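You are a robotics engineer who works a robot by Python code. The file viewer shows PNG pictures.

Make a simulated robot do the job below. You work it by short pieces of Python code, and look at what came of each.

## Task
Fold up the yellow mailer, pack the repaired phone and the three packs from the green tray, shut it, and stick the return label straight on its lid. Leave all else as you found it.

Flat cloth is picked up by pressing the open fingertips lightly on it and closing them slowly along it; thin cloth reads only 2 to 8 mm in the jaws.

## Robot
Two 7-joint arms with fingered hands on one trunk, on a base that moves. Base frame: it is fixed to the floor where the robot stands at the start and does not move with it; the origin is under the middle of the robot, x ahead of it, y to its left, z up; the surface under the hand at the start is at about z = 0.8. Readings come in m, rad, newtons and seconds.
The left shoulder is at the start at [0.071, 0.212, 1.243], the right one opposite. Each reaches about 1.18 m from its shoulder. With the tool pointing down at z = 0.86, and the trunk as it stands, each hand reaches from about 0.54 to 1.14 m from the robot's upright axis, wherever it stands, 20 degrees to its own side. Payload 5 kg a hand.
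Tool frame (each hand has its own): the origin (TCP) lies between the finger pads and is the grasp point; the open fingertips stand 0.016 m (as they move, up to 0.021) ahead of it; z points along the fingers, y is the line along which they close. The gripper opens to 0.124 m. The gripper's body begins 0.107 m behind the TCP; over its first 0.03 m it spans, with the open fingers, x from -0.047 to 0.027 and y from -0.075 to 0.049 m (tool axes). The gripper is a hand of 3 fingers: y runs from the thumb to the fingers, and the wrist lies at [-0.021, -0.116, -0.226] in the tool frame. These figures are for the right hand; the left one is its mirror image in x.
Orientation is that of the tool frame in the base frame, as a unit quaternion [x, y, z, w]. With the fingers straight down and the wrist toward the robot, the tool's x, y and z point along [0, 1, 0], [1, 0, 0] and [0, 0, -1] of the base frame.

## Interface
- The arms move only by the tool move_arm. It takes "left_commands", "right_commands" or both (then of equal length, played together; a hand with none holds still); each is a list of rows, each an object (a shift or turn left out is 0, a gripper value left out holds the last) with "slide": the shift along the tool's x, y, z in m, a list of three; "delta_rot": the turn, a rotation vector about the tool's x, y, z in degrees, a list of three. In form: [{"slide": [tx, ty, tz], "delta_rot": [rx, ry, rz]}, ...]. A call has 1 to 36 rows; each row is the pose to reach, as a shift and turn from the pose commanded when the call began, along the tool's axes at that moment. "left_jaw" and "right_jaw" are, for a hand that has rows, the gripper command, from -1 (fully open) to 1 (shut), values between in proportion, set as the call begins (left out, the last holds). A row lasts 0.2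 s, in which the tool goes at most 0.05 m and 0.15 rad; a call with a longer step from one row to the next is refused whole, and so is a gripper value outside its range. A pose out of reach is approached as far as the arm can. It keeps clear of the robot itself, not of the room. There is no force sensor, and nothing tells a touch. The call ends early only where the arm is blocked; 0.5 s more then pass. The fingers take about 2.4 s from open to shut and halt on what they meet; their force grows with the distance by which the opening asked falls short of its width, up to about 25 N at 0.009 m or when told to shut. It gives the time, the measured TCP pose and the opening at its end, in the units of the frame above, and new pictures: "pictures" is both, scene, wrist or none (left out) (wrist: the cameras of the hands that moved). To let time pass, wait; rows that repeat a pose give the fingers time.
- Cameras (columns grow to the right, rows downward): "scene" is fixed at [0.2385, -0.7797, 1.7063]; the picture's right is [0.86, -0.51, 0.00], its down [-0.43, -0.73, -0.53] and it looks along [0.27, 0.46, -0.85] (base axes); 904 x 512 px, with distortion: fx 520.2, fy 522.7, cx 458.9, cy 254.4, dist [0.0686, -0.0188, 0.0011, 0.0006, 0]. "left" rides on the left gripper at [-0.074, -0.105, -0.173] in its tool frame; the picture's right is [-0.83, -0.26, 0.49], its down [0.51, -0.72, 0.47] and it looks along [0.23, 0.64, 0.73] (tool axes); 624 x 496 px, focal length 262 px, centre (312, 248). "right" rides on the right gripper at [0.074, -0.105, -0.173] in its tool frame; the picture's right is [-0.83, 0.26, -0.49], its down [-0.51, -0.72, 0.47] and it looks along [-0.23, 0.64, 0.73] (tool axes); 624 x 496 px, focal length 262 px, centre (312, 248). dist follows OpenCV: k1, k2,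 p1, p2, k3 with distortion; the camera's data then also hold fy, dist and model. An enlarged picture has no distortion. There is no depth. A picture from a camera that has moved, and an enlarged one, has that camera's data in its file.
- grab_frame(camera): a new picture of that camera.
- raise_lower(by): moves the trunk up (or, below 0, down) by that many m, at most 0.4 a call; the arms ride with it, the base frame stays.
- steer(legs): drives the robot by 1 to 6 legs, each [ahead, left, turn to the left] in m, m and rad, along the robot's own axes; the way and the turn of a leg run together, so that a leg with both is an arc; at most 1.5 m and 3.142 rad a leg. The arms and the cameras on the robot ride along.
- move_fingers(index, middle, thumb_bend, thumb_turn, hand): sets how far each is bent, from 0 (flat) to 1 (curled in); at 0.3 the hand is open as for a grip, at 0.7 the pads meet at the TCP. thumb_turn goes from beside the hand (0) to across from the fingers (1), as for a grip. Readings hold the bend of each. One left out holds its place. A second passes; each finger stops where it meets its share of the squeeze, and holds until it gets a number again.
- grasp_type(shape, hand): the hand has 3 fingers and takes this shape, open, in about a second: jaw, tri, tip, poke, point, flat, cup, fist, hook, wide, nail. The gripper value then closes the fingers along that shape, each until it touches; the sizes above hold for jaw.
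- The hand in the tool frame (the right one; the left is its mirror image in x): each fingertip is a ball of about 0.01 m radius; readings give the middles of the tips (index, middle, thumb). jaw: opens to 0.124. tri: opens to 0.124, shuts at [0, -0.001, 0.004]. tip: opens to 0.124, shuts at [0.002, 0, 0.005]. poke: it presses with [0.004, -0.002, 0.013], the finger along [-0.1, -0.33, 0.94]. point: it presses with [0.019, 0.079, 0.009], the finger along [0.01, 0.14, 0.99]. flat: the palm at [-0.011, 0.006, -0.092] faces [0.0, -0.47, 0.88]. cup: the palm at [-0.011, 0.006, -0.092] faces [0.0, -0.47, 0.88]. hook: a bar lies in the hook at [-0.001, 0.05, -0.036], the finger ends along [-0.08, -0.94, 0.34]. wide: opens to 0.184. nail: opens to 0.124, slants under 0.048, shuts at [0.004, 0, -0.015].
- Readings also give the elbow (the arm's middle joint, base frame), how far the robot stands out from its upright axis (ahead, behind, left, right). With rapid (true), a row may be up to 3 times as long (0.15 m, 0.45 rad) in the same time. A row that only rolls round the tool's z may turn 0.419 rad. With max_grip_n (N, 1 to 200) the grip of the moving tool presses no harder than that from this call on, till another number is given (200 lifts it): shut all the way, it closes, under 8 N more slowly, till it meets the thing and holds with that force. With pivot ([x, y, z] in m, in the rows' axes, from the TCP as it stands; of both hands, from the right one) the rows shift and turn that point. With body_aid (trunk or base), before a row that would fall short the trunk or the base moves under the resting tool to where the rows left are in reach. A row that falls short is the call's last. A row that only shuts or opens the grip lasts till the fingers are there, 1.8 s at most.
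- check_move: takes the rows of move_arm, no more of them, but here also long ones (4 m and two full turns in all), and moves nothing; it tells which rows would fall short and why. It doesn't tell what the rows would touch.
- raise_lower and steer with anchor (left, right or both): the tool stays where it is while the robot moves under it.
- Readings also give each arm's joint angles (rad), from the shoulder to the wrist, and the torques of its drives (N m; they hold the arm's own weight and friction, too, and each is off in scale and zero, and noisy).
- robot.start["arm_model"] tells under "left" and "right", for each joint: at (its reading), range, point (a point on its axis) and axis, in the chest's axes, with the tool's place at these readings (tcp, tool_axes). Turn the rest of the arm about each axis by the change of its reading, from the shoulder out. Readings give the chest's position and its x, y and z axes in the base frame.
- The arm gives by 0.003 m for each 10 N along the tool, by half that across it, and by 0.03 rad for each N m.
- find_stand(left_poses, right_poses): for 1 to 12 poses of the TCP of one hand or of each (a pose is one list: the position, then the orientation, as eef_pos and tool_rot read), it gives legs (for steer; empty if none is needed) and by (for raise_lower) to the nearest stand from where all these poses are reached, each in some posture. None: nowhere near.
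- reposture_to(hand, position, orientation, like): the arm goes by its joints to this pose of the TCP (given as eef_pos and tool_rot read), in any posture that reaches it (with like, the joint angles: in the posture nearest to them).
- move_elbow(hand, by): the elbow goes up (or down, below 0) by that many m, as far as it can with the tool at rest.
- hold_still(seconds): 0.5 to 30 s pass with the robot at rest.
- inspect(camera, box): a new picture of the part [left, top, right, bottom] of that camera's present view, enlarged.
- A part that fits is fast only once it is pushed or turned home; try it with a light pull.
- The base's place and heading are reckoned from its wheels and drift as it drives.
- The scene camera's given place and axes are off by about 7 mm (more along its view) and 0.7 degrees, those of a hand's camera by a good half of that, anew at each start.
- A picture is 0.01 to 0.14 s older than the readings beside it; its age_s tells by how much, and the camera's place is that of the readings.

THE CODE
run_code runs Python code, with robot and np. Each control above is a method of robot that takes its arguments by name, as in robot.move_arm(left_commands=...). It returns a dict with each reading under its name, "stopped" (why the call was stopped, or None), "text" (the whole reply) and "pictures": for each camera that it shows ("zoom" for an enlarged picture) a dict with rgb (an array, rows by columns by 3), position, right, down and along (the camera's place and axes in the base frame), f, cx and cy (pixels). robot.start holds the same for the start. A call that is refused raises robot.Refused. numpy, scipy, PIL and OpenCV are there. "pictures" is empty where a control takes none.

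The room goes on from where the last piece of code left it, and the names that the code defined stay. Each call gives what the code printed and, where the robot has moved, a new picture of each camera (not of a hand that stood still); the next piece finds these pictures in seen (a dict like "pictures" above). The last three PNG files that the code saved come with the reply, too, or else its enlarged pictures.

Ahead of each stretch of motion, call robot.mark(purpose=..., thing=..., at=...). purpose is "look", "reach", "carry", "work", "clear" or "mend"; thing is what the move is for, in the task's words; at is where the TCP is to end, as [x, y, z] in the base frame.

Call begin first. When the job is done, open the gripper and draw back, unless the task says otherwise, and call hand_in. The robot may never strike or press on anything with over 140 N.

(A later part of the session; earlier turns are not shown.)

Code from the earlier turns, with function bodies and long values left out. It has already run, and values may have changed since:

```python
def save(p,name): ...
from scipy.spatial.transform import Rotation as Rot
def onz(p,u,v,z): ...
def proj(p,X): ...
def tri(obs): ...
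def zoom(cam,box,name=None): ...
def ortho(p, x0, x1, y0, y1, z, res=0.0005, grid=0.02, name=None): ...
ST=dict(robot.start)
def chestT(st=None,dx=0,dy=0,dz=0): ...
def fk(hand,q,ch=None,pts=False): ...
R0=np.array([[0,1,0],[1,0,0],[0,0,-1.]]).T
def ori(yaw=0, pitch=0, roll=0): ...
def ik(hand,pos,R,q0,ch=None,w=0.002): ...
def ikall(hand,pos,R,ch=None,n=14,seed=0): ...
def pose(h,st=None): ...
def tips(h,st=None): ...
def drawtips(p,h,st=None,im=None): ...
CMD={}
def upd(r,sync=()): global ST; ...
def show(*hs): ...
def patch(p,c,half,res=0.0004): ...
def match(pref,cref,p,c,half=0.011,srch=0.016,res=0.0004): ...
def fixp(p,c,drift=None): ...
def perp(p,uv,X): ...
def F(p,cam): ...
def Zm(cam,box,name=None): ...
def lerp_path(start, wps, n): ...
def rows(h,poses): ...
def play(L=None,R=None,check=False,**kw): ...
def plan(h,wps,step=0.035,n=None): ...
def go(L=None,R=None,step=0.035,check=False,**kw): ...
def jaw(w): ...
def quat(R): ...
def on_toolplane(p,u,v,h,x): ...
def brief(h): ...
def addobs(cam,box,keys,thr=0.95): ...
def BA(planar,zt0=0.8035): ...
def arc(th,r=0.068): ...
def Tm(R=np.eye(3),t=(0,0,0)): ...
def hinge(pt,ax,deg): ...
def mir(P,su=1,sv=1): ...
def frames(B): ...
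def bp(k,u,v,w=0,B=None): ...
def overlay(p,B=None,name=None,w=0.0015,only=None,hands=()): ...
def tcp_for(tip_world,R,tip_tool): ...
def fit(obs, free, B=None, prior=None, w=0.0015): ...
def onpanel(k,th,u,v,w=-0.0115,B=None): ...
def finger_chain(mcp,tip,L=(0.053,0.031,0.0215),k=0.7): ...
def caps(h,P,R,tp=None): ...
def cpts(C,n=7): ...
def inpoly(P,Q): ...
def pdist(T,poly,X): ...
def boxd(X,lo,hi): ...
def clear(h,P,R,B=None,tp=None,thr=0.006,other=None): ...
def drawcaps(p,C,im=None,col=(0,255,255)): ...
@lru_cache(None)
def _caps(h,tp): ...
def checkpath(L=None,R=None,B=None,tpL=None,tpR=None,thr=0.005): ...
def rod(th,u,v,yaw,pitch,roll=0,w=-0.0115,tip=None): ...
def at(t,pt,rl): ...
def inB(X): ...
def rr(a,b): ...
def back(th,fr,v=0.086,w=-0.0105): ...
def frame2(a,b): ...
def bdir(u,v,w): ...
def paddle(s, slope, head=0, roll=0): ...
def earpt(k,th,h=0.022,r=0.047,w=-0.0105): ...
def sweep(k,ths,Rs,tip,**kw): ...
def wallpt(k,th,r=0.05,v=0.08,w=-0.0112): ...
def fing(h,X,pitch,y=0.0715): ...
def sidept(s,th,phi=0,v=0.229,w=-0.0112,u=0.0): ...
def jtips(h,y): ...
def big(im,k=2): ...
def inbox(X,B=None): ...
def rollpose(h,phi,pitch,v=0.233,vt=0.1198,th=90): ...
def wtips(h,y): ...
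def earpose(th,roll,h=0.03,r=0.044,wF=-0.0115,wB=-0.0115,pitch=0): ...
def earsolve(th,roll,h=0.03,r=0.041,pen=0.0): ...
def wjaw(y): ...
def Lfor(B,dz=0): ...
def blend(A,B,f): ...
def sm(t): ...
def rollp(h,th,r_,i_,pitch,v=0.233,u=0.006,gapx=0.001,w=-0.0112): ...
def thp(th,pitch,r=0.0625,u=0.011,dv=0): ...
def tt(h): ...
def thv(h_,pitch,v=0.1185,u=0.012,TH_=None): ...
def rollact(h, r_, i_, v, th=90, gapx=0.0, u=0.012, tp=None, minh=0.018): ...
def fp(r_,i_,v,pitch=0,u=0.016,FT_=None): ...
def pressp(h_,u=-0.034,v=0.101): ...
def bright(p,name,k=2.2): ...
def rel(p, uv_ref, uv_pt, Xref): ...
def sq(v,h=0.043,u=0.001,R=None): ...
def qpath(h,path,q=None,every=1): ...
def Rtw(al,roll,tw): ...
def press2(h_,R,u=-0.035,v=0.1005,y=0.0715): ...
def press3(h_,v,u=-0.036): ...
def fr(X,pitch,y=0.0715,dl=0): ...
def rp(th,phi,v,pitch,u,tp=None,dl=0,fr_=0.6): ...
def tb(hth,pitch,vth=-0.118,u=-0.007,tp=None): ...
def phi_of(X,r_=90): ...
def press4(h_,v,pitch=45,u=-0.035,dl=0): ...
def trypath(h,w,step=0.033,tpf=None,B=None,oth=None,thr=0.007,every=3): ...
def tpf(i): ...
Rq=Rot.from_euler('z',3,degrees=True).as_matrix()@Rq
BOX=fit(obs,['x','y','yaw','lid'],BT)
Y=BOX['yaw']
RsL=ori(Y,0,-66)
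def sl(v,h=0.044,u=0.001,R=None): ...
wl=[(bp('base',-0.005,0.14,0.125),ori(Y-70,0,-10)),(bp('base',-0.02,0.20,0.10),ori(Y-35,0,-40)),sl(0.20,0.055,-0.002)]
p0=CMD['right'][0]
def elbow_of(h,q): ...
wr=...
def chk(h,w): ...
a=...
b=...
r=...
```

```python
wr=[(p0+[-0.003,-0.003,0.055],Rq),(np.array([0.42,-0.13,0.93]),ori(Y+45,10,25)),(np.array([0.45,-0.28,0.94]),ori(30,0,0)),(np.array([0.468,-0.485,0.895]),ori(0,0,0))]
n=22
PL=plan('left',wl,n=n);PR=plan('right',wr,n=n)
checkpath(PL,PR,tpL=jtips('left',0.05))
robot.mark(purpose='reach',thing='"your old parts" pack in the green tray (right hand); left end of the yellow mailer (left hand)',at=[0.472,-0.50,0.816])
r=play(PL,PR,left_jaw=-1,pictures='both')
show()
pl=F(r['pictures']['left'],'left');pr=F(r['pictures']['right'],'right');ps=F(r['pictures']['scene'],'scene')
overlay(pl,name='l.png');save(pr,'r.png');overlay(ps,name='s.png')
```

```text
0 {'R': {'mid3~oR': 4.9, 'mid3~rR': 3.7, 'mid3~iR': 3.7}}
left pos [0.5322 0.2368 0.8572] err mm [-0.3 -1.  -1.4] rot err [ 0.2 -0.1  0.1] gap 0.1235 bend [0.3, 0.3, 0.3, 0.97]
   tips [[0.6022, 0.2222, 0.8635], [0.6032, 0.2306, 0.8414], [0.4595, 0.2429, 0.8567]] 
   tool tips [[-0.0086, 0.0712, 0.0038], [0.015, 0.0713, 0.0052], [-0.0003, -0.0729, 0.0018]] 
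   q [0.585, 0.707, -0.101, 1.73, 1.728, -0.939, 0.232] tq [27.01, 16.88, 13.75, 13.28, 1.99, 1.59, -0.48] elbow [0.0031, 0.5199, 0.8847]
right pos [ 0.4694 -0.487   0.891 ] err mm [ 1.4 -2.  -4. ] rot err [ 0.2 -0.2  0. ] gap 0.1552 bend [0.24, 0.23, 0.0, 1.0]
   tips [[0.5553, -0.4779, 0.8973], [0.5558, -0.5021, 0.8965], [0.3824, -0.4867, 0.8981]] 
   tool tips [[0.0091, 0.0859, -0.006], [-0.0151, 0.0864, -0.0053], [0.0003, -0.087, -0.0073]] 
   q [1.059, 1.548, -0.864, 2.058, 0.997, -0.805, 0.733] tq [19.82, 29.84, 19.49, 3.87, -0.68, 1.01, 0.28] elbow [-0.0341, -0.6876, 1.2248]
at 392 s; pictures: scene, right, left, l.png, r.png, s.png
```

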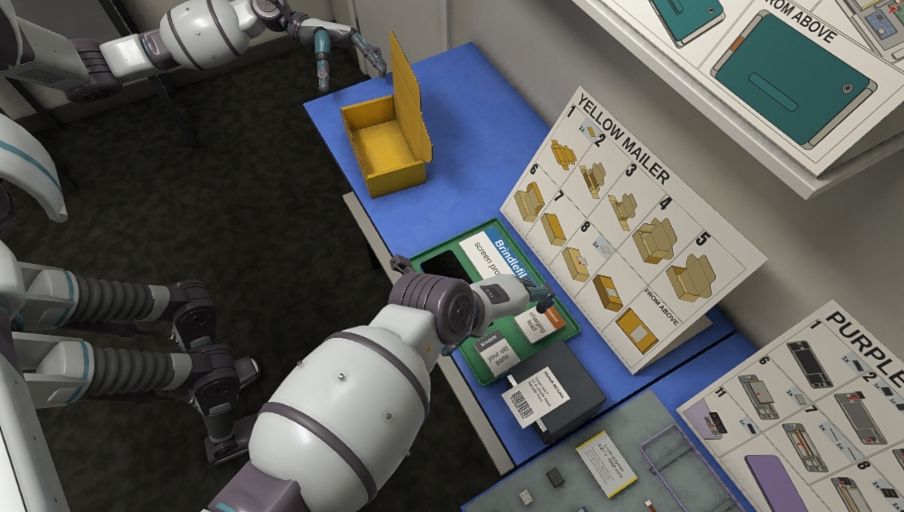

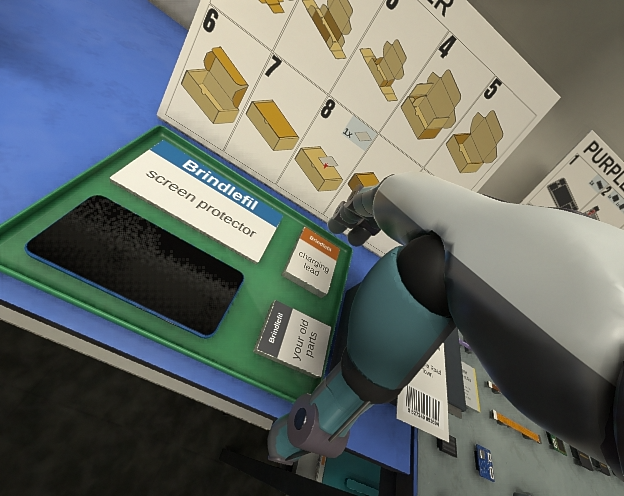

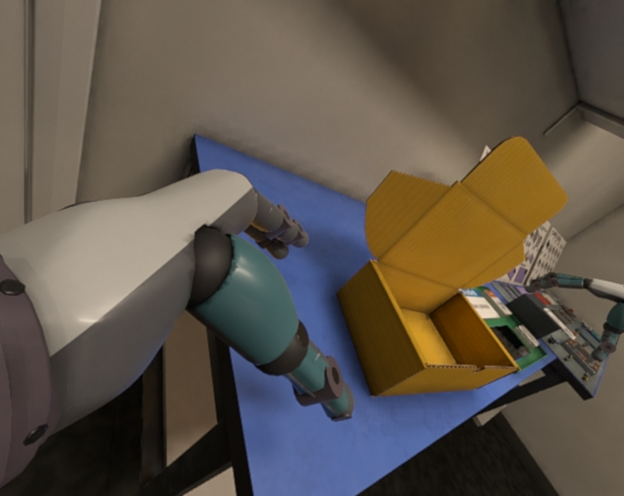

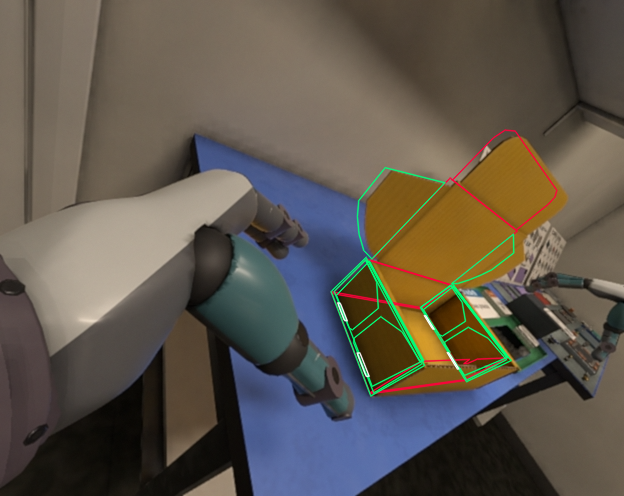

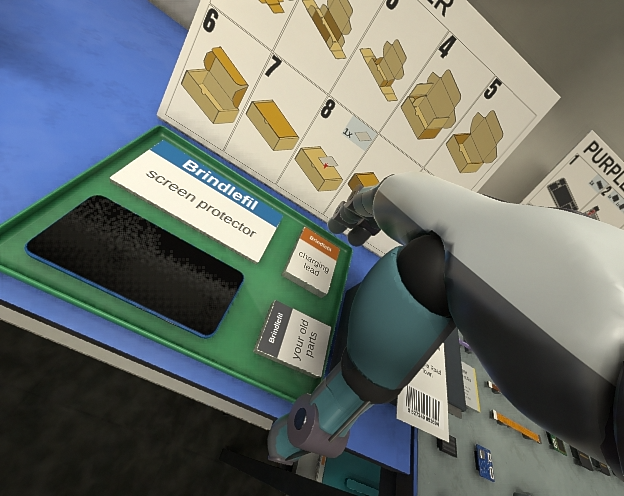

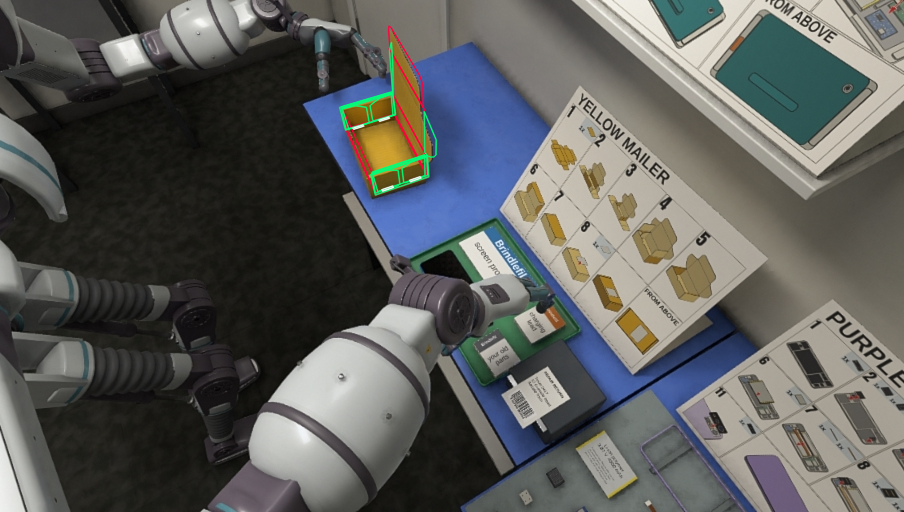

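```python
zl=Zm('left',[320,120,600,420],'l.png');zs=Zm('scene',[300,20,480,210],'s.png')
print(zl['rgb'].shape,zs['rgb'].shape)
r=upd(robot.hold_still(seconds=0.5));show()
```

```text
(496, 624, 3) (513, 904, 3)
left pos [0.5321 0.2368 0.8572] err mm [-0.4 -1.  -1.4] rot err [ 0.2 -0.1  0.1] gap 0.1235 bend [0.3, 0.3, 0.3, 0.97]
   tips [[0.6021, 0.2222, 0.8635], [0.6031, 0.2306, 0.8414], [0.4594, 0.2429, 0.8567]] 
   tool tips [[-0.0086, 0.0712, 0.0038], [0.015, 0.0713, 0.0052], [-0.0003, -0.0729, 0.0018]] 
   q [0.585, 0.707, -0.101, 1.73, 1.728, -0.939, 0.23] tq [27.92, 16.3, 12.71, 13.81, 1.8, 1.28, -0.41] elbow [0.0031, 0.5199, 0.8847]
right pos [ 0.4694 -0.487   0.891 ] err mm [ 1.4 -2.  -4. ] rot err [ 0.2 -0.2  0. ] gap 0.1552 bend [0.24, 0.23, 0.0, 1.0]
   tips [[0.5553, -0.4779, 0.8973], [0.5558, -0.5021, 0.8965], [0.3824, -0.4867, 0.8981]] 
   tool tips [[0.0091, 0.0859, -0.006], [-0.0151, 0.0864, -0.0053], [0.0003, -0.087, -0.0073]] 
   q [1.059, 1.548, -0.864, 2.058, 0.997, -0.805, 0.733] tq [19.84, 28.87, 18.73, 3.37, -0.54, 1.01, 0.32] elbow [-0.0341, -0.6876, 1.2248]
at 392 s; pictures: scene, l.png, s.png
```

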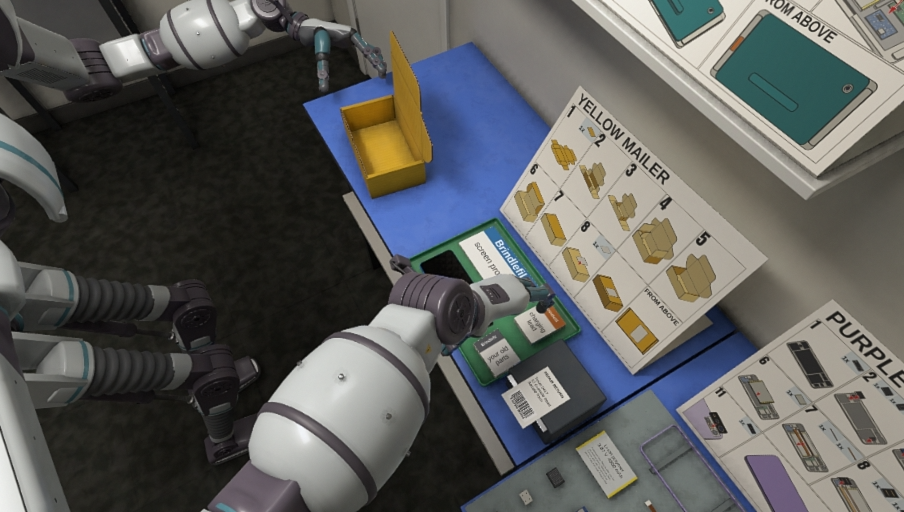

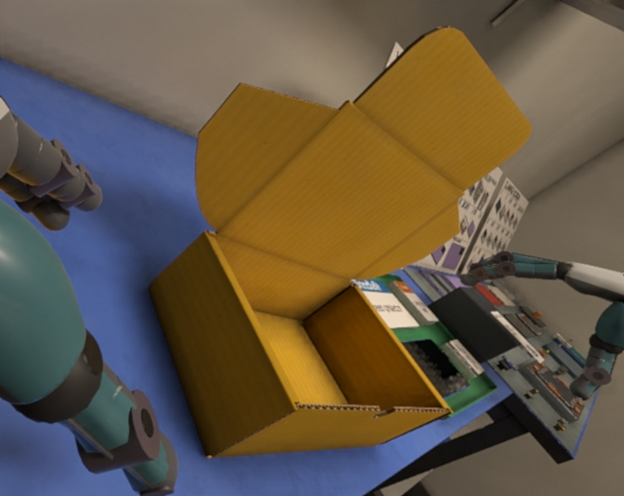

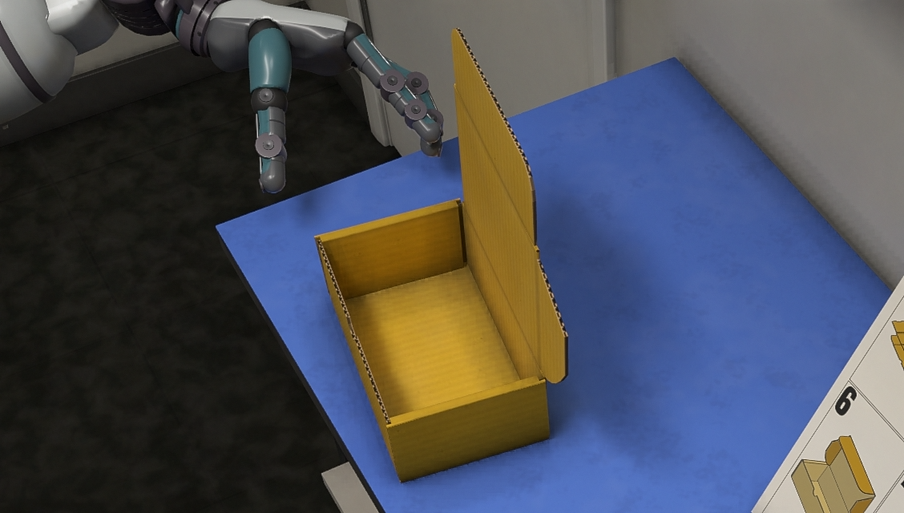

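```python
o=-0.0015
obs=[(zl,'oL',0.063,0.1065,150,288,o),(zl,'oL',-0.063,0.1065,207,457,o),(zl,'oL',0.063,0.1775,206,232,o),(zl,'oL',-0.063,0.1775,296,405,o),(zl,'oR',-0.063,-0.1775,451,411,o),
(zl,'lid',0.2485,0.0975,347,102,0),(zl,'dL',0.2215,0.156,240,84,0),(zl,'dL',0.181,0.156,197,135,0),(zl,'lid',0.2485,-0.0975,461,196,0),
(zs,'oR',-0.063,-0.1065,401,481,o),(zs,'oR',0.063,-0.1065,550,437,o),(zs,'oR',-0.063,-0.1775,388,427,o),(zs,'oR',0.063,-0.1775,545,380,o),(zs,'oL',-0.063,0.1775,315,236,o),(zs,'oL',0.063,0.1775,460,199,o),(zs,'dR',0.2215,-0.156,567,333,0)]
BOX=fit(obs,['x','y','yaw','lid','dL','dR'],{**BOX,'oR':90,'rR':90,'iR':90,'rL':90,'iL':90,'F':90,'B':90})
overlay(zl,name='l.png')
z1=Zm('right',[0,110,380,412],'r.png')
z2=Zm('right',[220,200,400,410],'r2.png')
```

```text
{'x': 0.5053, 'y': 0.0267, 'yaw': -8.9728, 'lid': -2.8999, 'dL': -29.5931, 'dR': -2.2036} res mm [2.9 0.4 2.2 1.6 1.  1.3 0.2 0.7 1.  2.2 1.3 1.7 0.9 1.6 2.1 2.6]
at 392 s; pictures: l.png, r.png, r2.png
```

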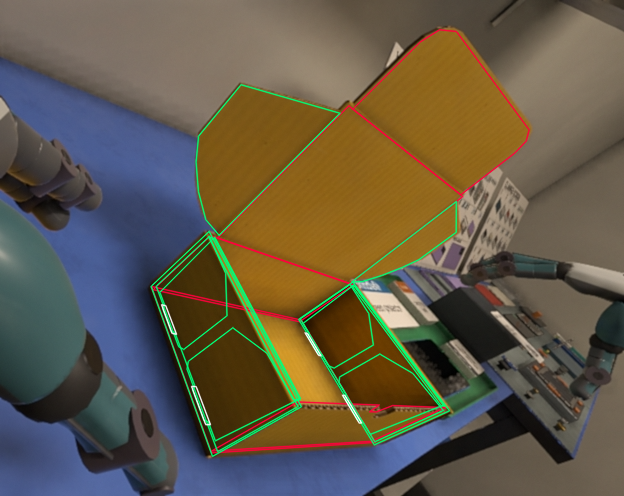

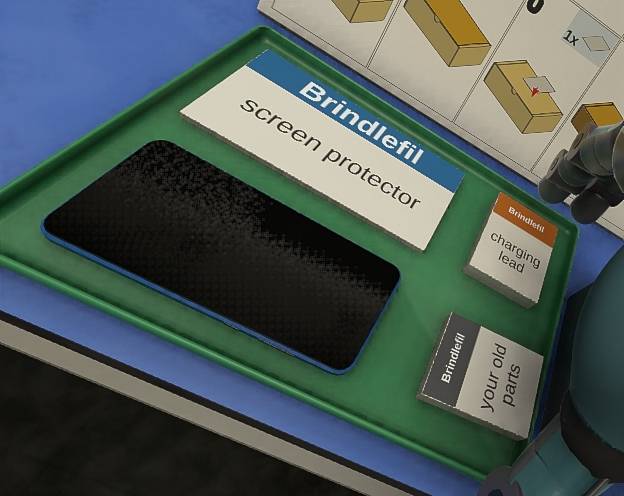

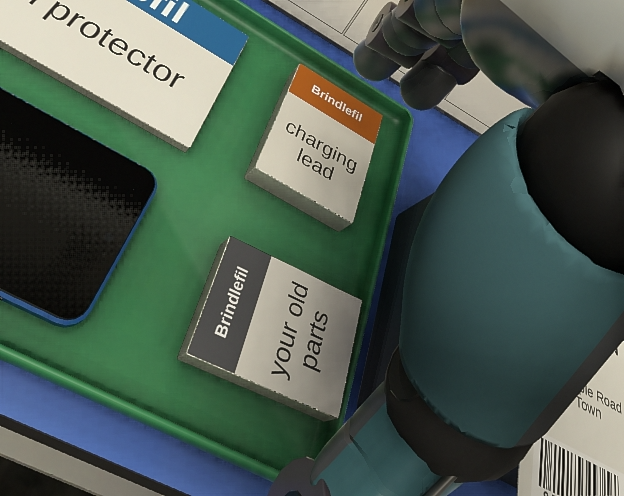

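```python
z3=Zm('scene',[455,290,595,390],'s.png')
ortho(z1,0.40,0.65,-0.57,-0.23,0.809,res=0.0004,name='o.png')
ortho(z2,0.40,0.65,-0.57,-0.40,0.818,res=0.0003,name='o2.png')
```

```text
at 392 s; pictures: s.png, o.png, o2.png
```

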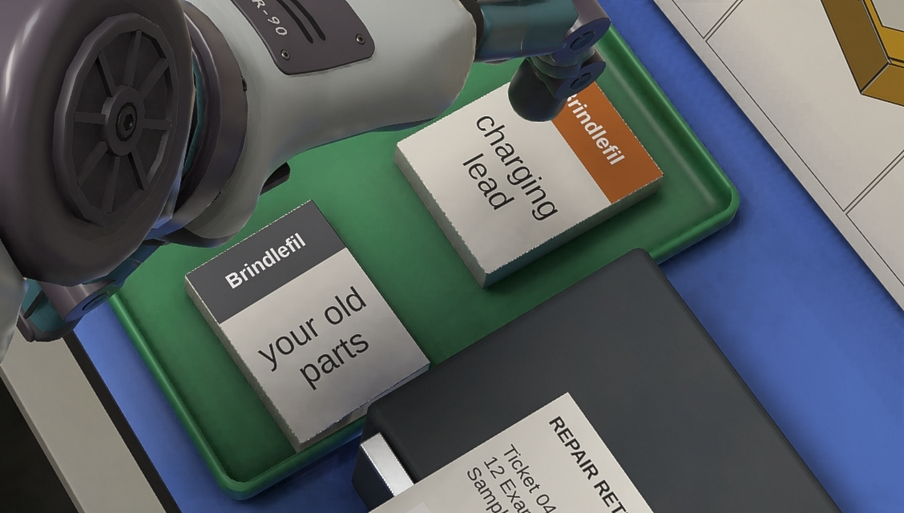

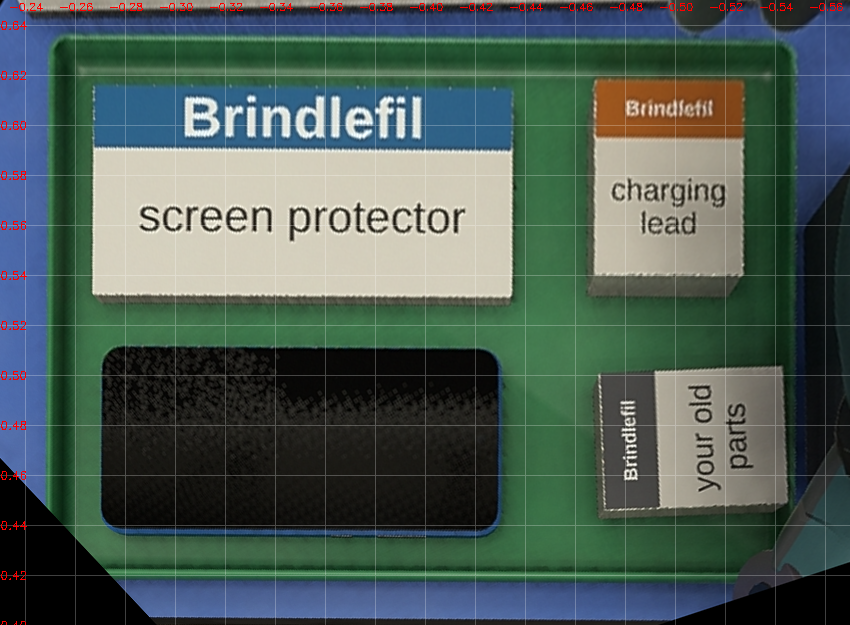

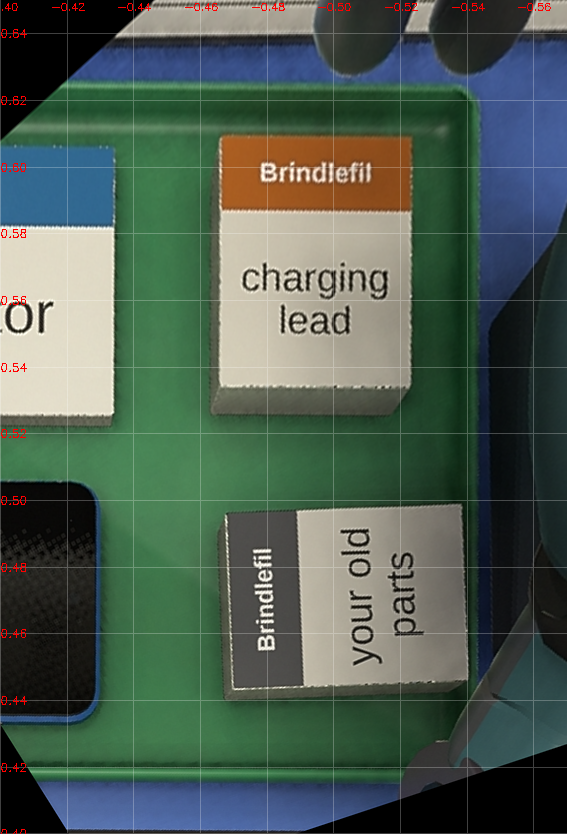

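```python
for nm,a,b in(('old FL',(230,236),(311,200)),('old FR',(361,299),(429,364)),('old NR',(337,419),(299,443)),('old NL',(187,353),(186,274)),('lead NL',(256,167),(397,143)),('lead NR',(351,221),(485,276)),('lead FR',(381,111),(662,173))):
    X,e=tri([(z2,*a),(z3,*b)]);print(nm,X.round(4),e)
print('bottoms')
for nm,a in(('old NL',(178,359)),('lead NL',(246,177)),('lead NR',(340,231)),('prot NR',(184,152))):
    print(nm,[onz(z2,*a,z).round(4).tolist() for z in(0.802,0.803)])
for nm,a in(('old NL',(187,353)),('lead NL',(256,167)),('lead NR',(351,221)),('prot NR',(189,148))):
    print(nm,[onz(z2,*a,z).round(4).tolist() for z in(0.809,0.812,0.815,0.818)])
print(z2['position'])
```

```text
old FL [ 0.4961 -0.4686  0.8159] [0.0009, 0.0009]
old FR [ 0.4993 -0.5398  0.8147] [0.0015, 0.0015]
old NR [ 0.4452 -0.5414  0.8155] [0.0011, 0.0011]
old NL [ 0.4432 -0.4706  0.8165] [0.0008, 0.0008]
lead NL [ 0.5334 -0.4665  0.8188] [0.0006, 0.0006]
lead NR [ 0.5336 -0.5232  0.8167] [0.0017, 0.0017]
lead FR [ 0.6097 -0.5227  0.8176] [0.0017, 0.0017]
bottoms
old NL [[0.4447, -0.4715, 0.802], [0.4444, -0.4712, 0.803]]
lead NL [[0.537, -0.4674, 0.802], [0.5364, -0.4671, 0.803]]
lead NR [[0.5365, -0.5249, 0.802], [0.5358, -0.5245, 0.803]]
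prot NR [[0.5321, -0.4342, 0.802], [0.5314, -0.4341, 0.803]]
old NL [[0.4462, -0.4723, 0.809], [0.4453, -0.4716, 0.812], [0.4444, -0.4709, 0.815], [0.4435, -0.4702, 0.818]]
lead NL [[0.5405, -0.4685, 0.809], [0.5385, -0.4678, 0.812], [0.5365, -0.4672, 0.815], [0.5345, -0.4665, 0.818]]
lead NR [[0.5406, -0.5263, 0.809], [0.5386, -0.5249, 0.812], [0.5366, -0.5236, 0.815], [0.5346, -0.5222, 0.818]]
prot NR [[0.531, -0.4348, 0.809], [0.5291, -0.4345, 0.812], [0.5272, -0.4342, 0.815], [0.5253, -0.4339, 0.818]]
[ 0.3698 -0.4114  1.0632]
at 392 s; pictures: none, as the robot has not moved
```

```python
for bx,by,yw in((0.505,0.027,-9),(0.525,0.0,0),(0.53,-0.01,10),(0.54,-0.03,12)):
    B={**BOX,'x':bx,'y':by,'yaw':yw};print('box',bx,by,yw)
    q=np.array(ST['right_joint angles'])
    for nm,X,R in(('phone',bp('base',0,0,0.05,B),ori(yw,3)),('dL0',bp('base',0.025,0.14,0.115,B),ori(yw,0)),('dL140',bp('base',-0.045,0.06,0.115,B),ori(yw,10)),('small',bp('base',0,0,0.016,B),ori(yw+90,0))):
        q1,e=ik('right',X,R,[1.06,0.6,-0.8,1.9,0.6,-1.4,0.5]);print('  ',nm,np.round(q1,2),round(e,4))
    R=ori(yw,0,-66);q1,e=ik('left',bp('base',0,0.092,0.044,B),R,ST['left_joint angles']);print('   left',np.round(q1,2),round(e,4))
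Y=BOX['yaw']
for al,ro in((90,0),(90,-5),(80,0),(75,0)):
    R=ori(Y+al,0,ro)
    for y,ht in((0.042,0.0125),(0.053,0.025)):
        print(al,ro,y,{k:v for k,v in clear('right',tcp_for(bp('base',0,0,ht),R,[0,0,0.0045]),R,BOX,jtips('right',y),0.015).items() if not k.endswith('base') and not k.endswith('table')})
```

```text
box 0.505 0.027 -9
   phone [ 1.06  0.3  -0.89  2.05  0.05 -1.84  1.04] 0.0
   dL0 [ 1.28  0.03 -0.95  1.77  0.11 -1.92  1.09] 0.0
   dL140 [ 1.12  0.17 -0.99  2.12 -0.11 -1.99  1.07] 0.0
   small [ 1.16  0.47 -0.82  1.8   1.15 -1.34 -0.5 ] 0.0
   left [ 0.62  0.61 -0.24  1.82  1.55 -0.87  0.36] 0.0
box 0.525 0.0 0
   phone [ 1.07  0.39 -0.84  2.05  0.18 -1.69  0.92] 0.0
   dL0 [ 1.27  0.11 -0.93  1.84  0.2  -1.84  0.97] 0.0
   dL140 [ 1.1   0.28 -0.93  2.18  0.01 -1.85  0.96] 0.0
   small [ 1.17  0.45 -0.76  1.71  1.25 -1.43 -0.74] 0.0
   left [ 0.55  0.51 -0.2   1.91  1.27 -0.81  0.57] 0.0
box 0.53 -0.01 10
   phone [ 1.07  0.45 -0.82  2.06  0.3  -1.57  0.78] 0.0
   dL0 [ 1.26  0.17 -0.93  1.91  0.29 -1.77  0.86] 0.0
   dL140 [ 1.08  0.37 -0.88  2.23  0.15 -1.71  0.85] 0.0
   small [ 1.18  0.42 -0.73  1.63  1.32 -1.53 -0.93] 0.0
   left [ 0.44  0.31 -0.08  2.03  0.95 -0.86  0.7 ] 0.0
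box 0.54 -0.03 12
   phone [ 1.07  0.49 -0.8   2.05  0.36 -1.52  0.73] 0.0
   dL0 [ 1.25  0.21 -0.91  1.93  0.33 -1.74  0.82] 0.0
   dL140 [ 1.08  0.42 -0.84  2.24  0.21 -1.66  0.81] 0.0
   small [ 1.19  0.42 -0.7   1.6   1.34 -1.57 -1.  ] 0.0
   left [ 0.44  0.23 -0.08  2.04  0.85 -0.88  0.72] 0.0
90 0 0.042 {'wrist~lid': 5.3, 'wrist2~lid': 13.7, 'wrist~tuck': 5.2, 'wrist2~tuck': -6.4, 'wrist~dR': 9.9}
90 0 0.053 {'wrist~lid': 8.3, 'wrist~tuck': 5.9, 'wrist2~tuck': -3.5, 'wrist~dR': 14.0}
90 -5 0.042 {'wrist2~tuck': 12.2}
90 -5 0.053 {'wrist2~tuck': 14.6}
80 0 0.042 {'wrist2~tuck': 13.0}
80 0 0.053 {}
75 0 0.042 {}
75 0 0.053 {}
at 392 s; pictures: none, as the robot has not moved
```

```python
Y=BOX['yaw'];RsL=ori(Y,0,-66)
robot.mark(purpose='reach',thing='"your old parts" pack (right hand); left end of the yellow mailer (left hand)',at=[0.476,-0.502,0.8185])
r=upd(robot.grasp_type(shape='wide',hand='left'));show('left')
wl=[sl(0.15,0.043,0.0),sl(0.094,0.042,0.0)]
Ro=ori(2.2,0)
wr=[(np.array([0.4755,-0.499,0.865]),Ro),(np.array([0.4755,-0.501,0.836]),Ro)]
n=9
PL=plan('left',wl,n=n);PR=plan('right',wr,n=n)
checkpath(PL,None,tpL=wtips('left',0.094))
r=play(PL,PR,left_jaw=wjaw(0.094),right_jaw=wjaw(0.042),pictures='both')
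show()
pl=F(r['pictures']['left'],'left');pr=F(r['pictures']['right'],'right');ps=F(r['pictures']['scene'],'scene')
print(inbox(tips('left')).round(4))
z2=Zm('right',[230,200,430,400],'r2.png')
```

```text
left pos [0.5322 0.2369 0.8572] err mm [-0.3 -0.9 -1.4] rot err [ 0.2 -0.1  0.1] gap 0.1775 bend [0.15, 0.17, 0.0, 1.0]
   tips [[0.6335, 0.2388, 0.8736], [0.6334, 0.2485, 0.85], [0.432, 0.2653, 0.8637]] 
   tool tips [[-0.0097, 0.1005, -0.0183], [0.0158, 0.0994, -0.0174], [0.0012, -0.1027, -0.0186]] 
   q [0.585, 0.707, -0.101, 1.73, 1.728, -0.939, 0.23] tq [27.32, 15.26, 13.54, 13.17, 1.96, 1.27, -0.46] elbow [0.0031, 0.5199, 0.8847]
left pos [0.5195 0.1203 0.8461] err mm [-1.  -2.9  0.5] rot err [ 0.3 -0.   0.2] gap 0.1683 bend [0.2, 0.21, 0.01, 1.0]
   tips [[0.6125, 0.1118, 0.8585], [0.6136, 0.1233, 0.8361], [0.4275, 0.1443, 0.8507]] 
   tool tips [[-0.0089, 0.0932, -0.0104], [0.0162, 0.0925, -0.0117], [-0.0002, -0.0946, -0.0107]] 
   q [0.62, 0.618, -0.248, 1.82, 1.55, -0.859, 0.36] tq [27.04, 11.77, 11.44, 12.95, 1.44, 1.32, -0.25] elbow [0.0175, 0.4831, 0.8598]
right pos [ 0.4753 -0.5022  0.8347] err mm [-0.2 -1.2 -1.3] rot err [-0.1 -0.1 -0.3] gap 0.0637 bend [0.5, 0.5, 0.49, 1.0]
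   tips [[0.516, -0.4934, 0.8293], [0.517, -0.5157, 0.8298], [0.4325, -0.5035, 0.8317]] 
   tool tips [[0.0074, 0.041, 0.0054], [-0.0149, 0.0412, 0.005], [0.0002, -0.0428, 0.0029]] 
   q [1.0, 1.504, -0.897, 1.972, 0.96, -0.705, 0.679] tq [20.37, 31.15, 19.53, 3.84, -0.37, 0.93, 0.25] elbow [-0.0259, -0.6874, 1.2032]
[[ 0.0926  0.1007  0.0565]
 [ 0.0919  0.1123  0.0341]
 [-0.0952  0.104   0.0487]]
at 396 s; pictures: scene, right, left, r2.png
```

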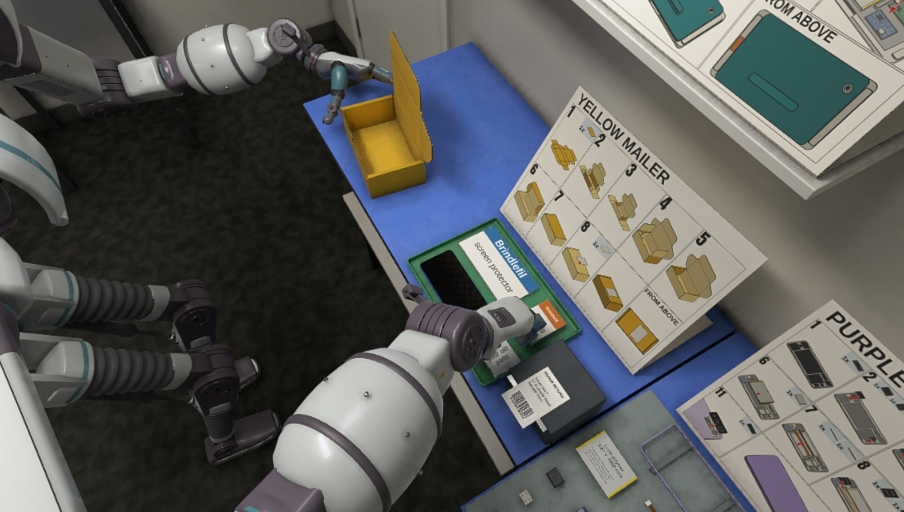

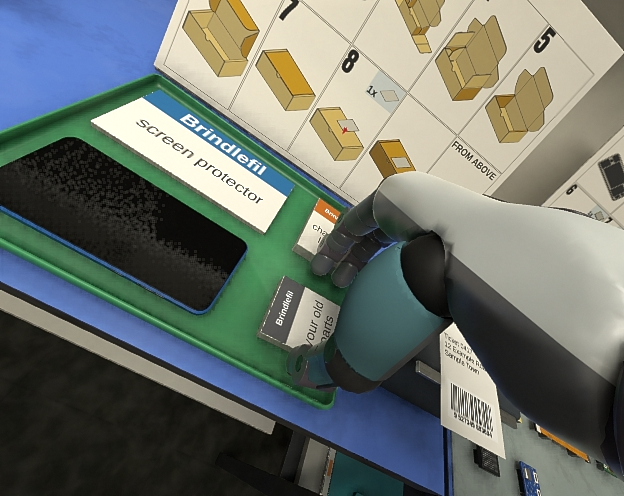

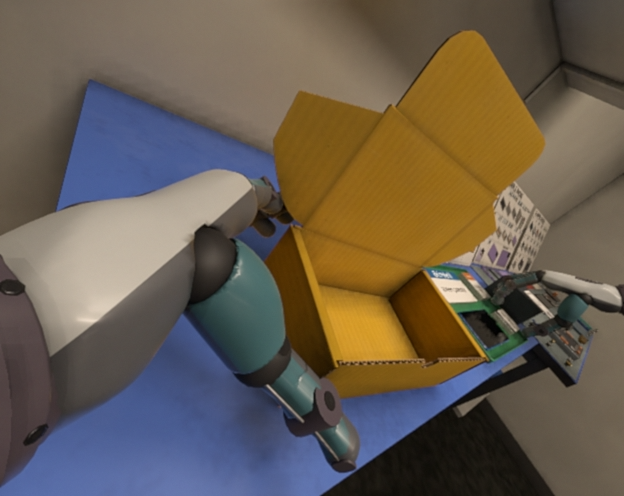

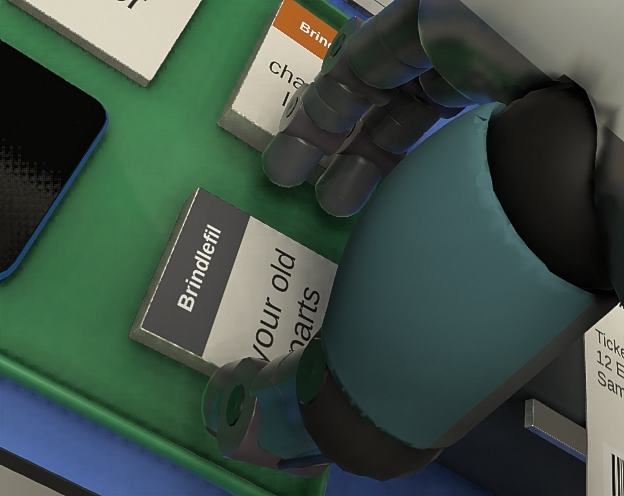

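```python
PL=[sl(0.092,0.042,0.0)]*4
PR=plan('right',[(np.array([0.4757,-0.501,0.820]),Ro)],n=3)
r=play(PL,PR,left_jaw=wjaw(0.070),max_grip_n=16)
show();print(inbox(tips('left')).round(4))
r=play(None,[(np.array([0.4735,-0.501,0.820]),Ro)]*3,right_jaw=wjaw(0.028),max_grip_n=8,pictures='both')
show();print(inbox(tips('left')).round(4))
z2=Zm('right',[230,200,430,400],'r2.png')
```

```text
left pos [0.5199 0.1206 0.8453] err mm [-0.3 -0.6 -0.3] rot err [0.2 0.1 0.2] gap 0.1312 bend [0.29, 0.31, 0.15, 0.98]
   tips [[0.5901, 0.1032, 0.852], [0.5889, 0.1118, 0.8305], [0.4408, 0.1352, 0.8461]] 
   tool tips [[-0.0089, 0.072, 0.0031], [0.0141, 0.0696, 0.0043], [0.0004, -0.0804, -0.0024]] 
   q [0.62, 0.616, -0.25, 1.82, 1.546, -0.859, 0.361] tq [26.52, 10.08, 10.94, 13.86, 1.81, 1.73, -0.28] elbow [0.0223, 0.4783, 0.8566]
right pos [ 0.4767 -0.5026  0.8194] err mm [ 1.  -1.6 -0.6] rot err [-0.1 -0.1 -0.3] gap 0.0637 bend [0.5, 0.5, 0.49, 1.0]
   tips [[0.5174, -0.4938, 0.814], [0.5184, -0.5161, 0.8145], [0.4339, -0.5039, 0.8164]] 
   tool tips [[0.0074, 0.041, 0.0054], [-0.0149, 0.0412, 0.005], [0.0002, -0.0428, 0.0029]] 
   q [0.984, 1.489, -0.904, 1.957, 0.932, -0.686, 0.689] tq [18.1, 31.42, 17.75, 3.92, -0.5, 0.82, 0.26] elbow [-0.0242, -0.6832, 1.1935]
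[[ 0.0718  0.0888  0.05  ]
 [ 0.0693  0.0971  0.0285]
 [-0.0806  0.0971  0.0441]]
left pos [0.5197 0.1207 0.8452] err mm [-0.5 -0.5 -0.4] rot err [ 0.3 -0.1  0.1] gap 0.1155 bend [0.32, 0.32, 0.33, 0.98]
   tips [[0.5859, 0.102, 0.8509], [0.5882, 0.1126, 0.8293], [0.449, 0.1283, 0.8439]] 
   tool tips [[-0.0086, 0.0683, 0.0052], [0.0156, 0.0689, 0.0042], [-0.0002, -0.071, 0.0036]] 
   q [0.62, 0.616, -0.25, 1.82, 1.546, -0.859, 0.36] tq [27.89, 11.43, 12.47, 14.36, 1.62, 1.51, -0.53] elbow [0.0223, 0.4783, 0.8566]
right pos [ 0.4734 -0.5015  0.819 ] err mm [-0.1 -0.5 -1. ] rot err [-0.1  0.1 -0.3] gap 0.05 bend [0.55, 0.54, 0.53, 1.0]
   tips [[0.5062, -0.4925, 0.8133], [0.5078, -0.5147, 0.8138], [0.4367, -0.5029, 0.8146]] 
   tool tips [[0.0079, 0.0331, 0.0056], [-0.0144, 0.0339, 0.0052], [-0.0001, -0.0367, 0.0045]] 
   q [0.983, 1.494, -0.906, 1.962, 0.932, -0.686, 0.693] tq [18.87, 31.41, 17.06, 3.51, -0.26, 0.67, 0.1] elbow [-0.0271, -0.6885, 1.1944]
[[ 0.0679  0.0869  0.0489]
 [ 0.0685  0.0978  0.0273]
 [-0.0714  0.0916  0.0419]]
at 399 s; pictures: scene, right, left, r2.png
```

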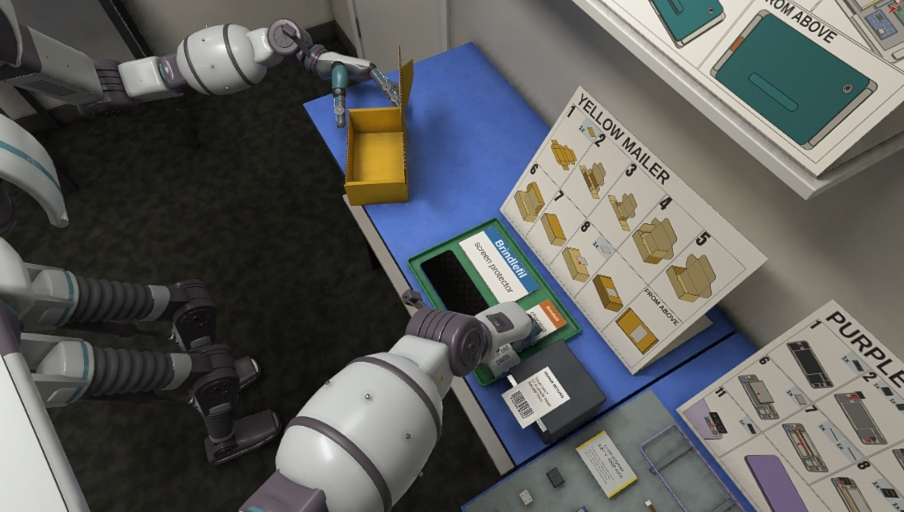

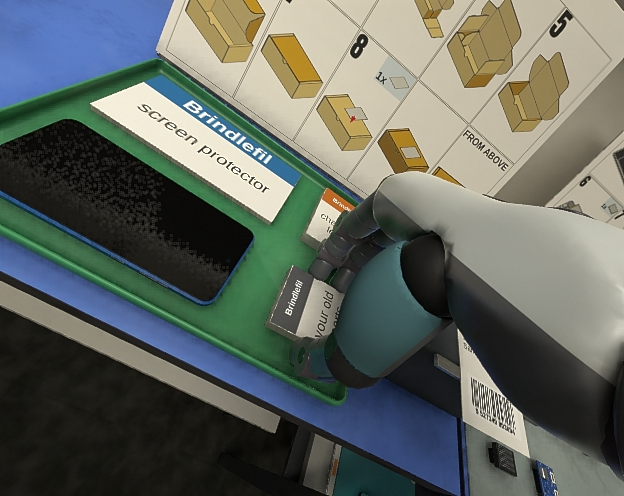

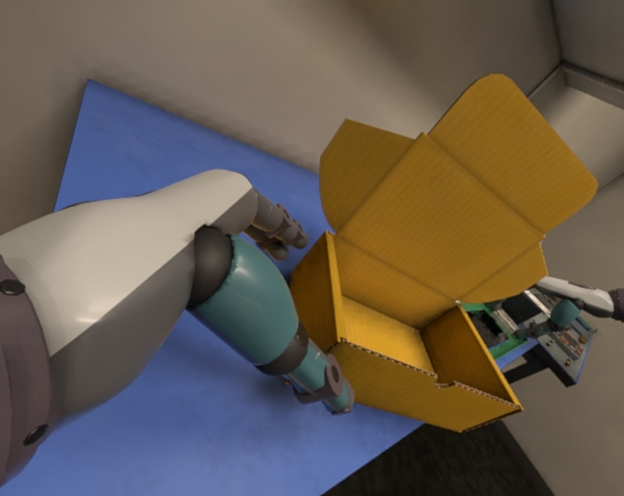

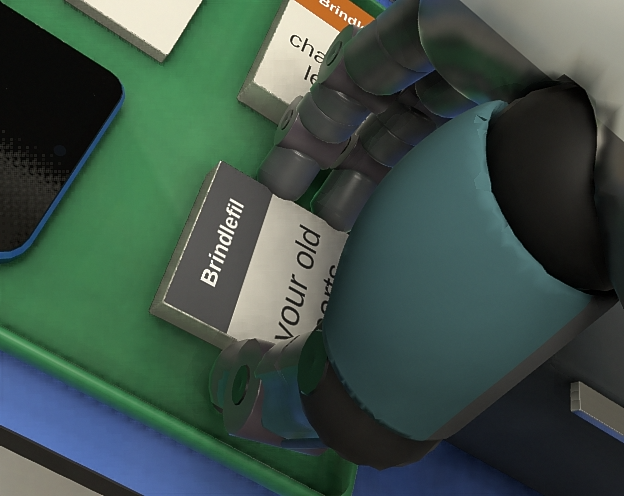

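```python
zl=Zm('left',[230,60,620,450],'l.png');zs=Zm('scene',[290,30,440,215],'s.png');zs2=Zm('scene',[315,50,425,135],'s2.png')
```

```text
at 399 s; pictures: l.png, s.png, s2.png
```

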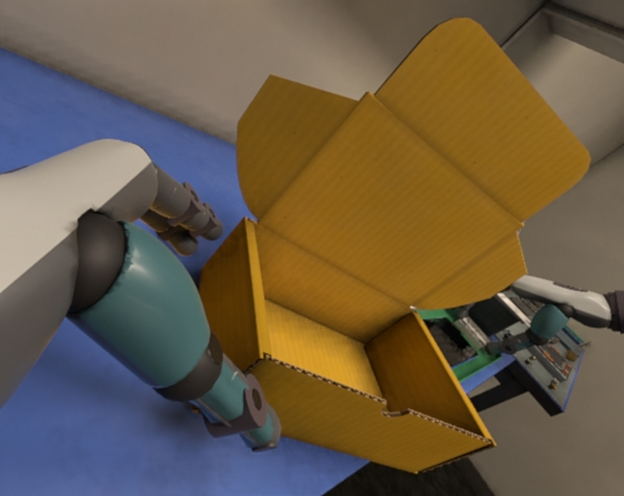

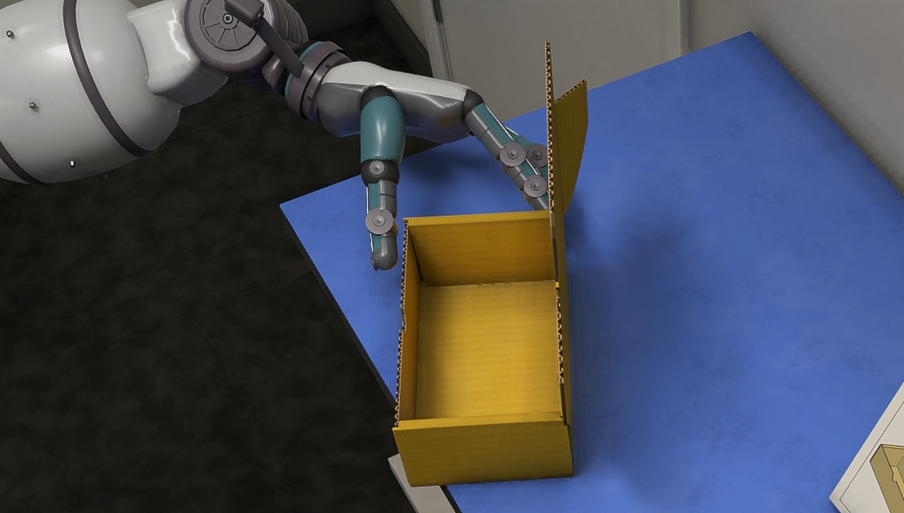

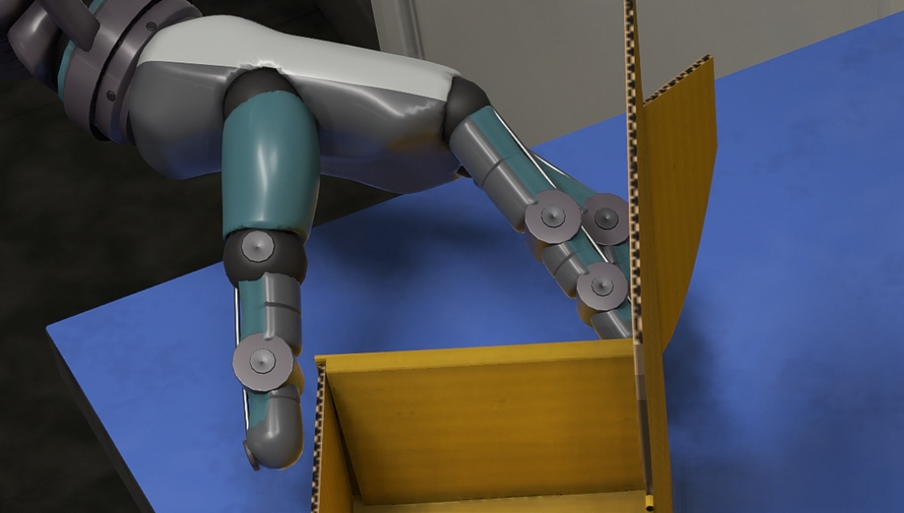

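```python
o=-0.0015
obs=[(zl,'oL',0.063,0.1065,198,287,o),(zl,'oL',0.063,0.1775,246,218,o),(zl,'oL',-0.063,0.1775,262,357,o),(zl,'oR',-0.063,-0.1775,495,444,o),(zl,'oR',-0.063,-0.1065,416,472,o),
(zl,'lid',0.2485,0.0975,367,92,0),(zl,'dL',0.2215,0.156,272,75,0),(zl,'dL',0.181,0.156,238,125,0),(zl,'lid',0.2485,-0.0975,523,225,0),(zl,'dR',0.2215,-0.156,526,272,0),
(zs,'oR',-0.063,-0.1065,412,485,o),(zs,'oR',0.063,-0.1065,573,475,o),(zs,'oR',-0.063,-0.1775,393,428,o),(zs,'oR',0.063,-0.1775,567,422,o),(zs,'oL',-0.063,0.1775,404,219,o),(zs,'dL',0.2215,0.156,584,80,0)]
BOX=fit(obs,['x','y','yaw','lid','dL','dR'],{**BOX,'x':0.475,'y':0.02,'yaw':-27})
Y=BOX['yaw'];print(inbox(tips('left')).round(4))
print([bp('base',su*0.063,sv*0.109,0).round(3) for su in(1,-1) for sv in(1,-1)])
overlay(zl,name='l.png')
for pit in(10,20,30,40):
    R=ori(Y-90,pit)
    for yy in(0.034,0.015):
        P=tcp_for(bp('base',-0.012,0.1043,0.052),R,[0,0,0.0045])
        print(pit,yy,clear('left',P,R,BOX,jtips('left',yy),0.006))
    print(np.round(ik('left',P,R,[1.2,0.63,-0.6,1.72,1.48,-1.6,-0.9])[0],2))
```

```text
{'x': 0.4845, 'y': 0.0073, 'yaw': -25.4985, 'lid': -2.1606, 'dL': -26.9413, 'dR': -0.1182} res mm [15.1  1.6  1.3  0.9  1.6  1.9  0.7  0.5  2.7  2.3  1.3  2.1  0.9  4.8  2.8  0.9]
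[[ 0.0507  0.1291  0.0489]
 [ 0.0482  0.1397  0.0273]
 [-0.0841  0.094   0.0419]]
[array([0.588, 0.079, 0.802]), array([ 0.494, -0.118,  0.802]), array([0.475, 0.133, 0.802]), array([ 0.381, -0.064,  0.802])]
10 0.034 {}
10 0.015 {'idx3~eFL': 3.8, 'th3~eFL': 2.8, 'mid3~eBL': 4.2, 'th3~oL': 0.3, 'idx3~rL': 4.0, 'mid3~rL': 4.0, 'idx3~iL': -0.2, 'mid3~iL': -0.2}
[ 1.19  0.53 -0.61  1.57  1.64 -1.72 -1.27]
20 0.034 {}
20 0.015 {'idx3~eFL': 3.2, 'th3~eFL': 2.2, 'mid3~eBL': 4.2, 'idx3~oL': 5.7, 'mid3~oL': 5.7, 'th3~oL': -0.3, 'idx2~rL': 4.0, 'idx3~rL': 1.0, 'mid2~rL': 4.0, 'mid3~rL': 1.0, 'idx2~iL': 4.0, 'idx3~iL': -0.8, 'mid2~iL': 4.0, 'mid3~iL': -0.8}
[ 1.15  0.51 -0.53  1.48  1.75 -1.74 -1.33]
30 0.034 {}
30 0.015 {'idx3~eFL': 2.1, 'th3~eFL': 1.1, 'mid3~eBL': 4.2, 'idx3~oL': 4.5, 'mid3~oL': 4.5, 'th3~oL': -1.4, 'idx2~rL': 2.1, 'idx3~rL': -2.0, 'mid2~rL': 2.1, 'mid3~rL': -2.0, 'idx2~iL': 2.1, 'idx3~iL': -2.0, 'mid2~iL': 2.1, 'mid3~iL': -2.0, 'th3~iL': 5.1}
[ 1.11  0.47 -0.46  1.39  1.86 -1.77 -1.38]
40 0.034 {}
40 0.015 {'idx3~eFL': 0.9, 'th3~eFL': -0.4, 'mid3~eBL': 4.1, 'idx2~oL': 4.3, 'idx3~oL': 1.5, 'mid2~oL': 4.3, 'mid3~oL': 1.5, 'th3~oL': -2.9, 'idx2~rL': 1.1, 'idx3~rL': -4.7, 'mid2~rL': 1.1, 'mid3~rL': -4.7, 'idx2~iL': 1.1, 'idx3~iL': -4.7, 'mid2~iL': 1.1, 'mid3~iL': -4.7, 'th3~iL': 3.6}
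[ 1.08  0.42 -0.39  1.3   1.95 -1.82 -1.42]
at 399 s; pictures: l.png
```

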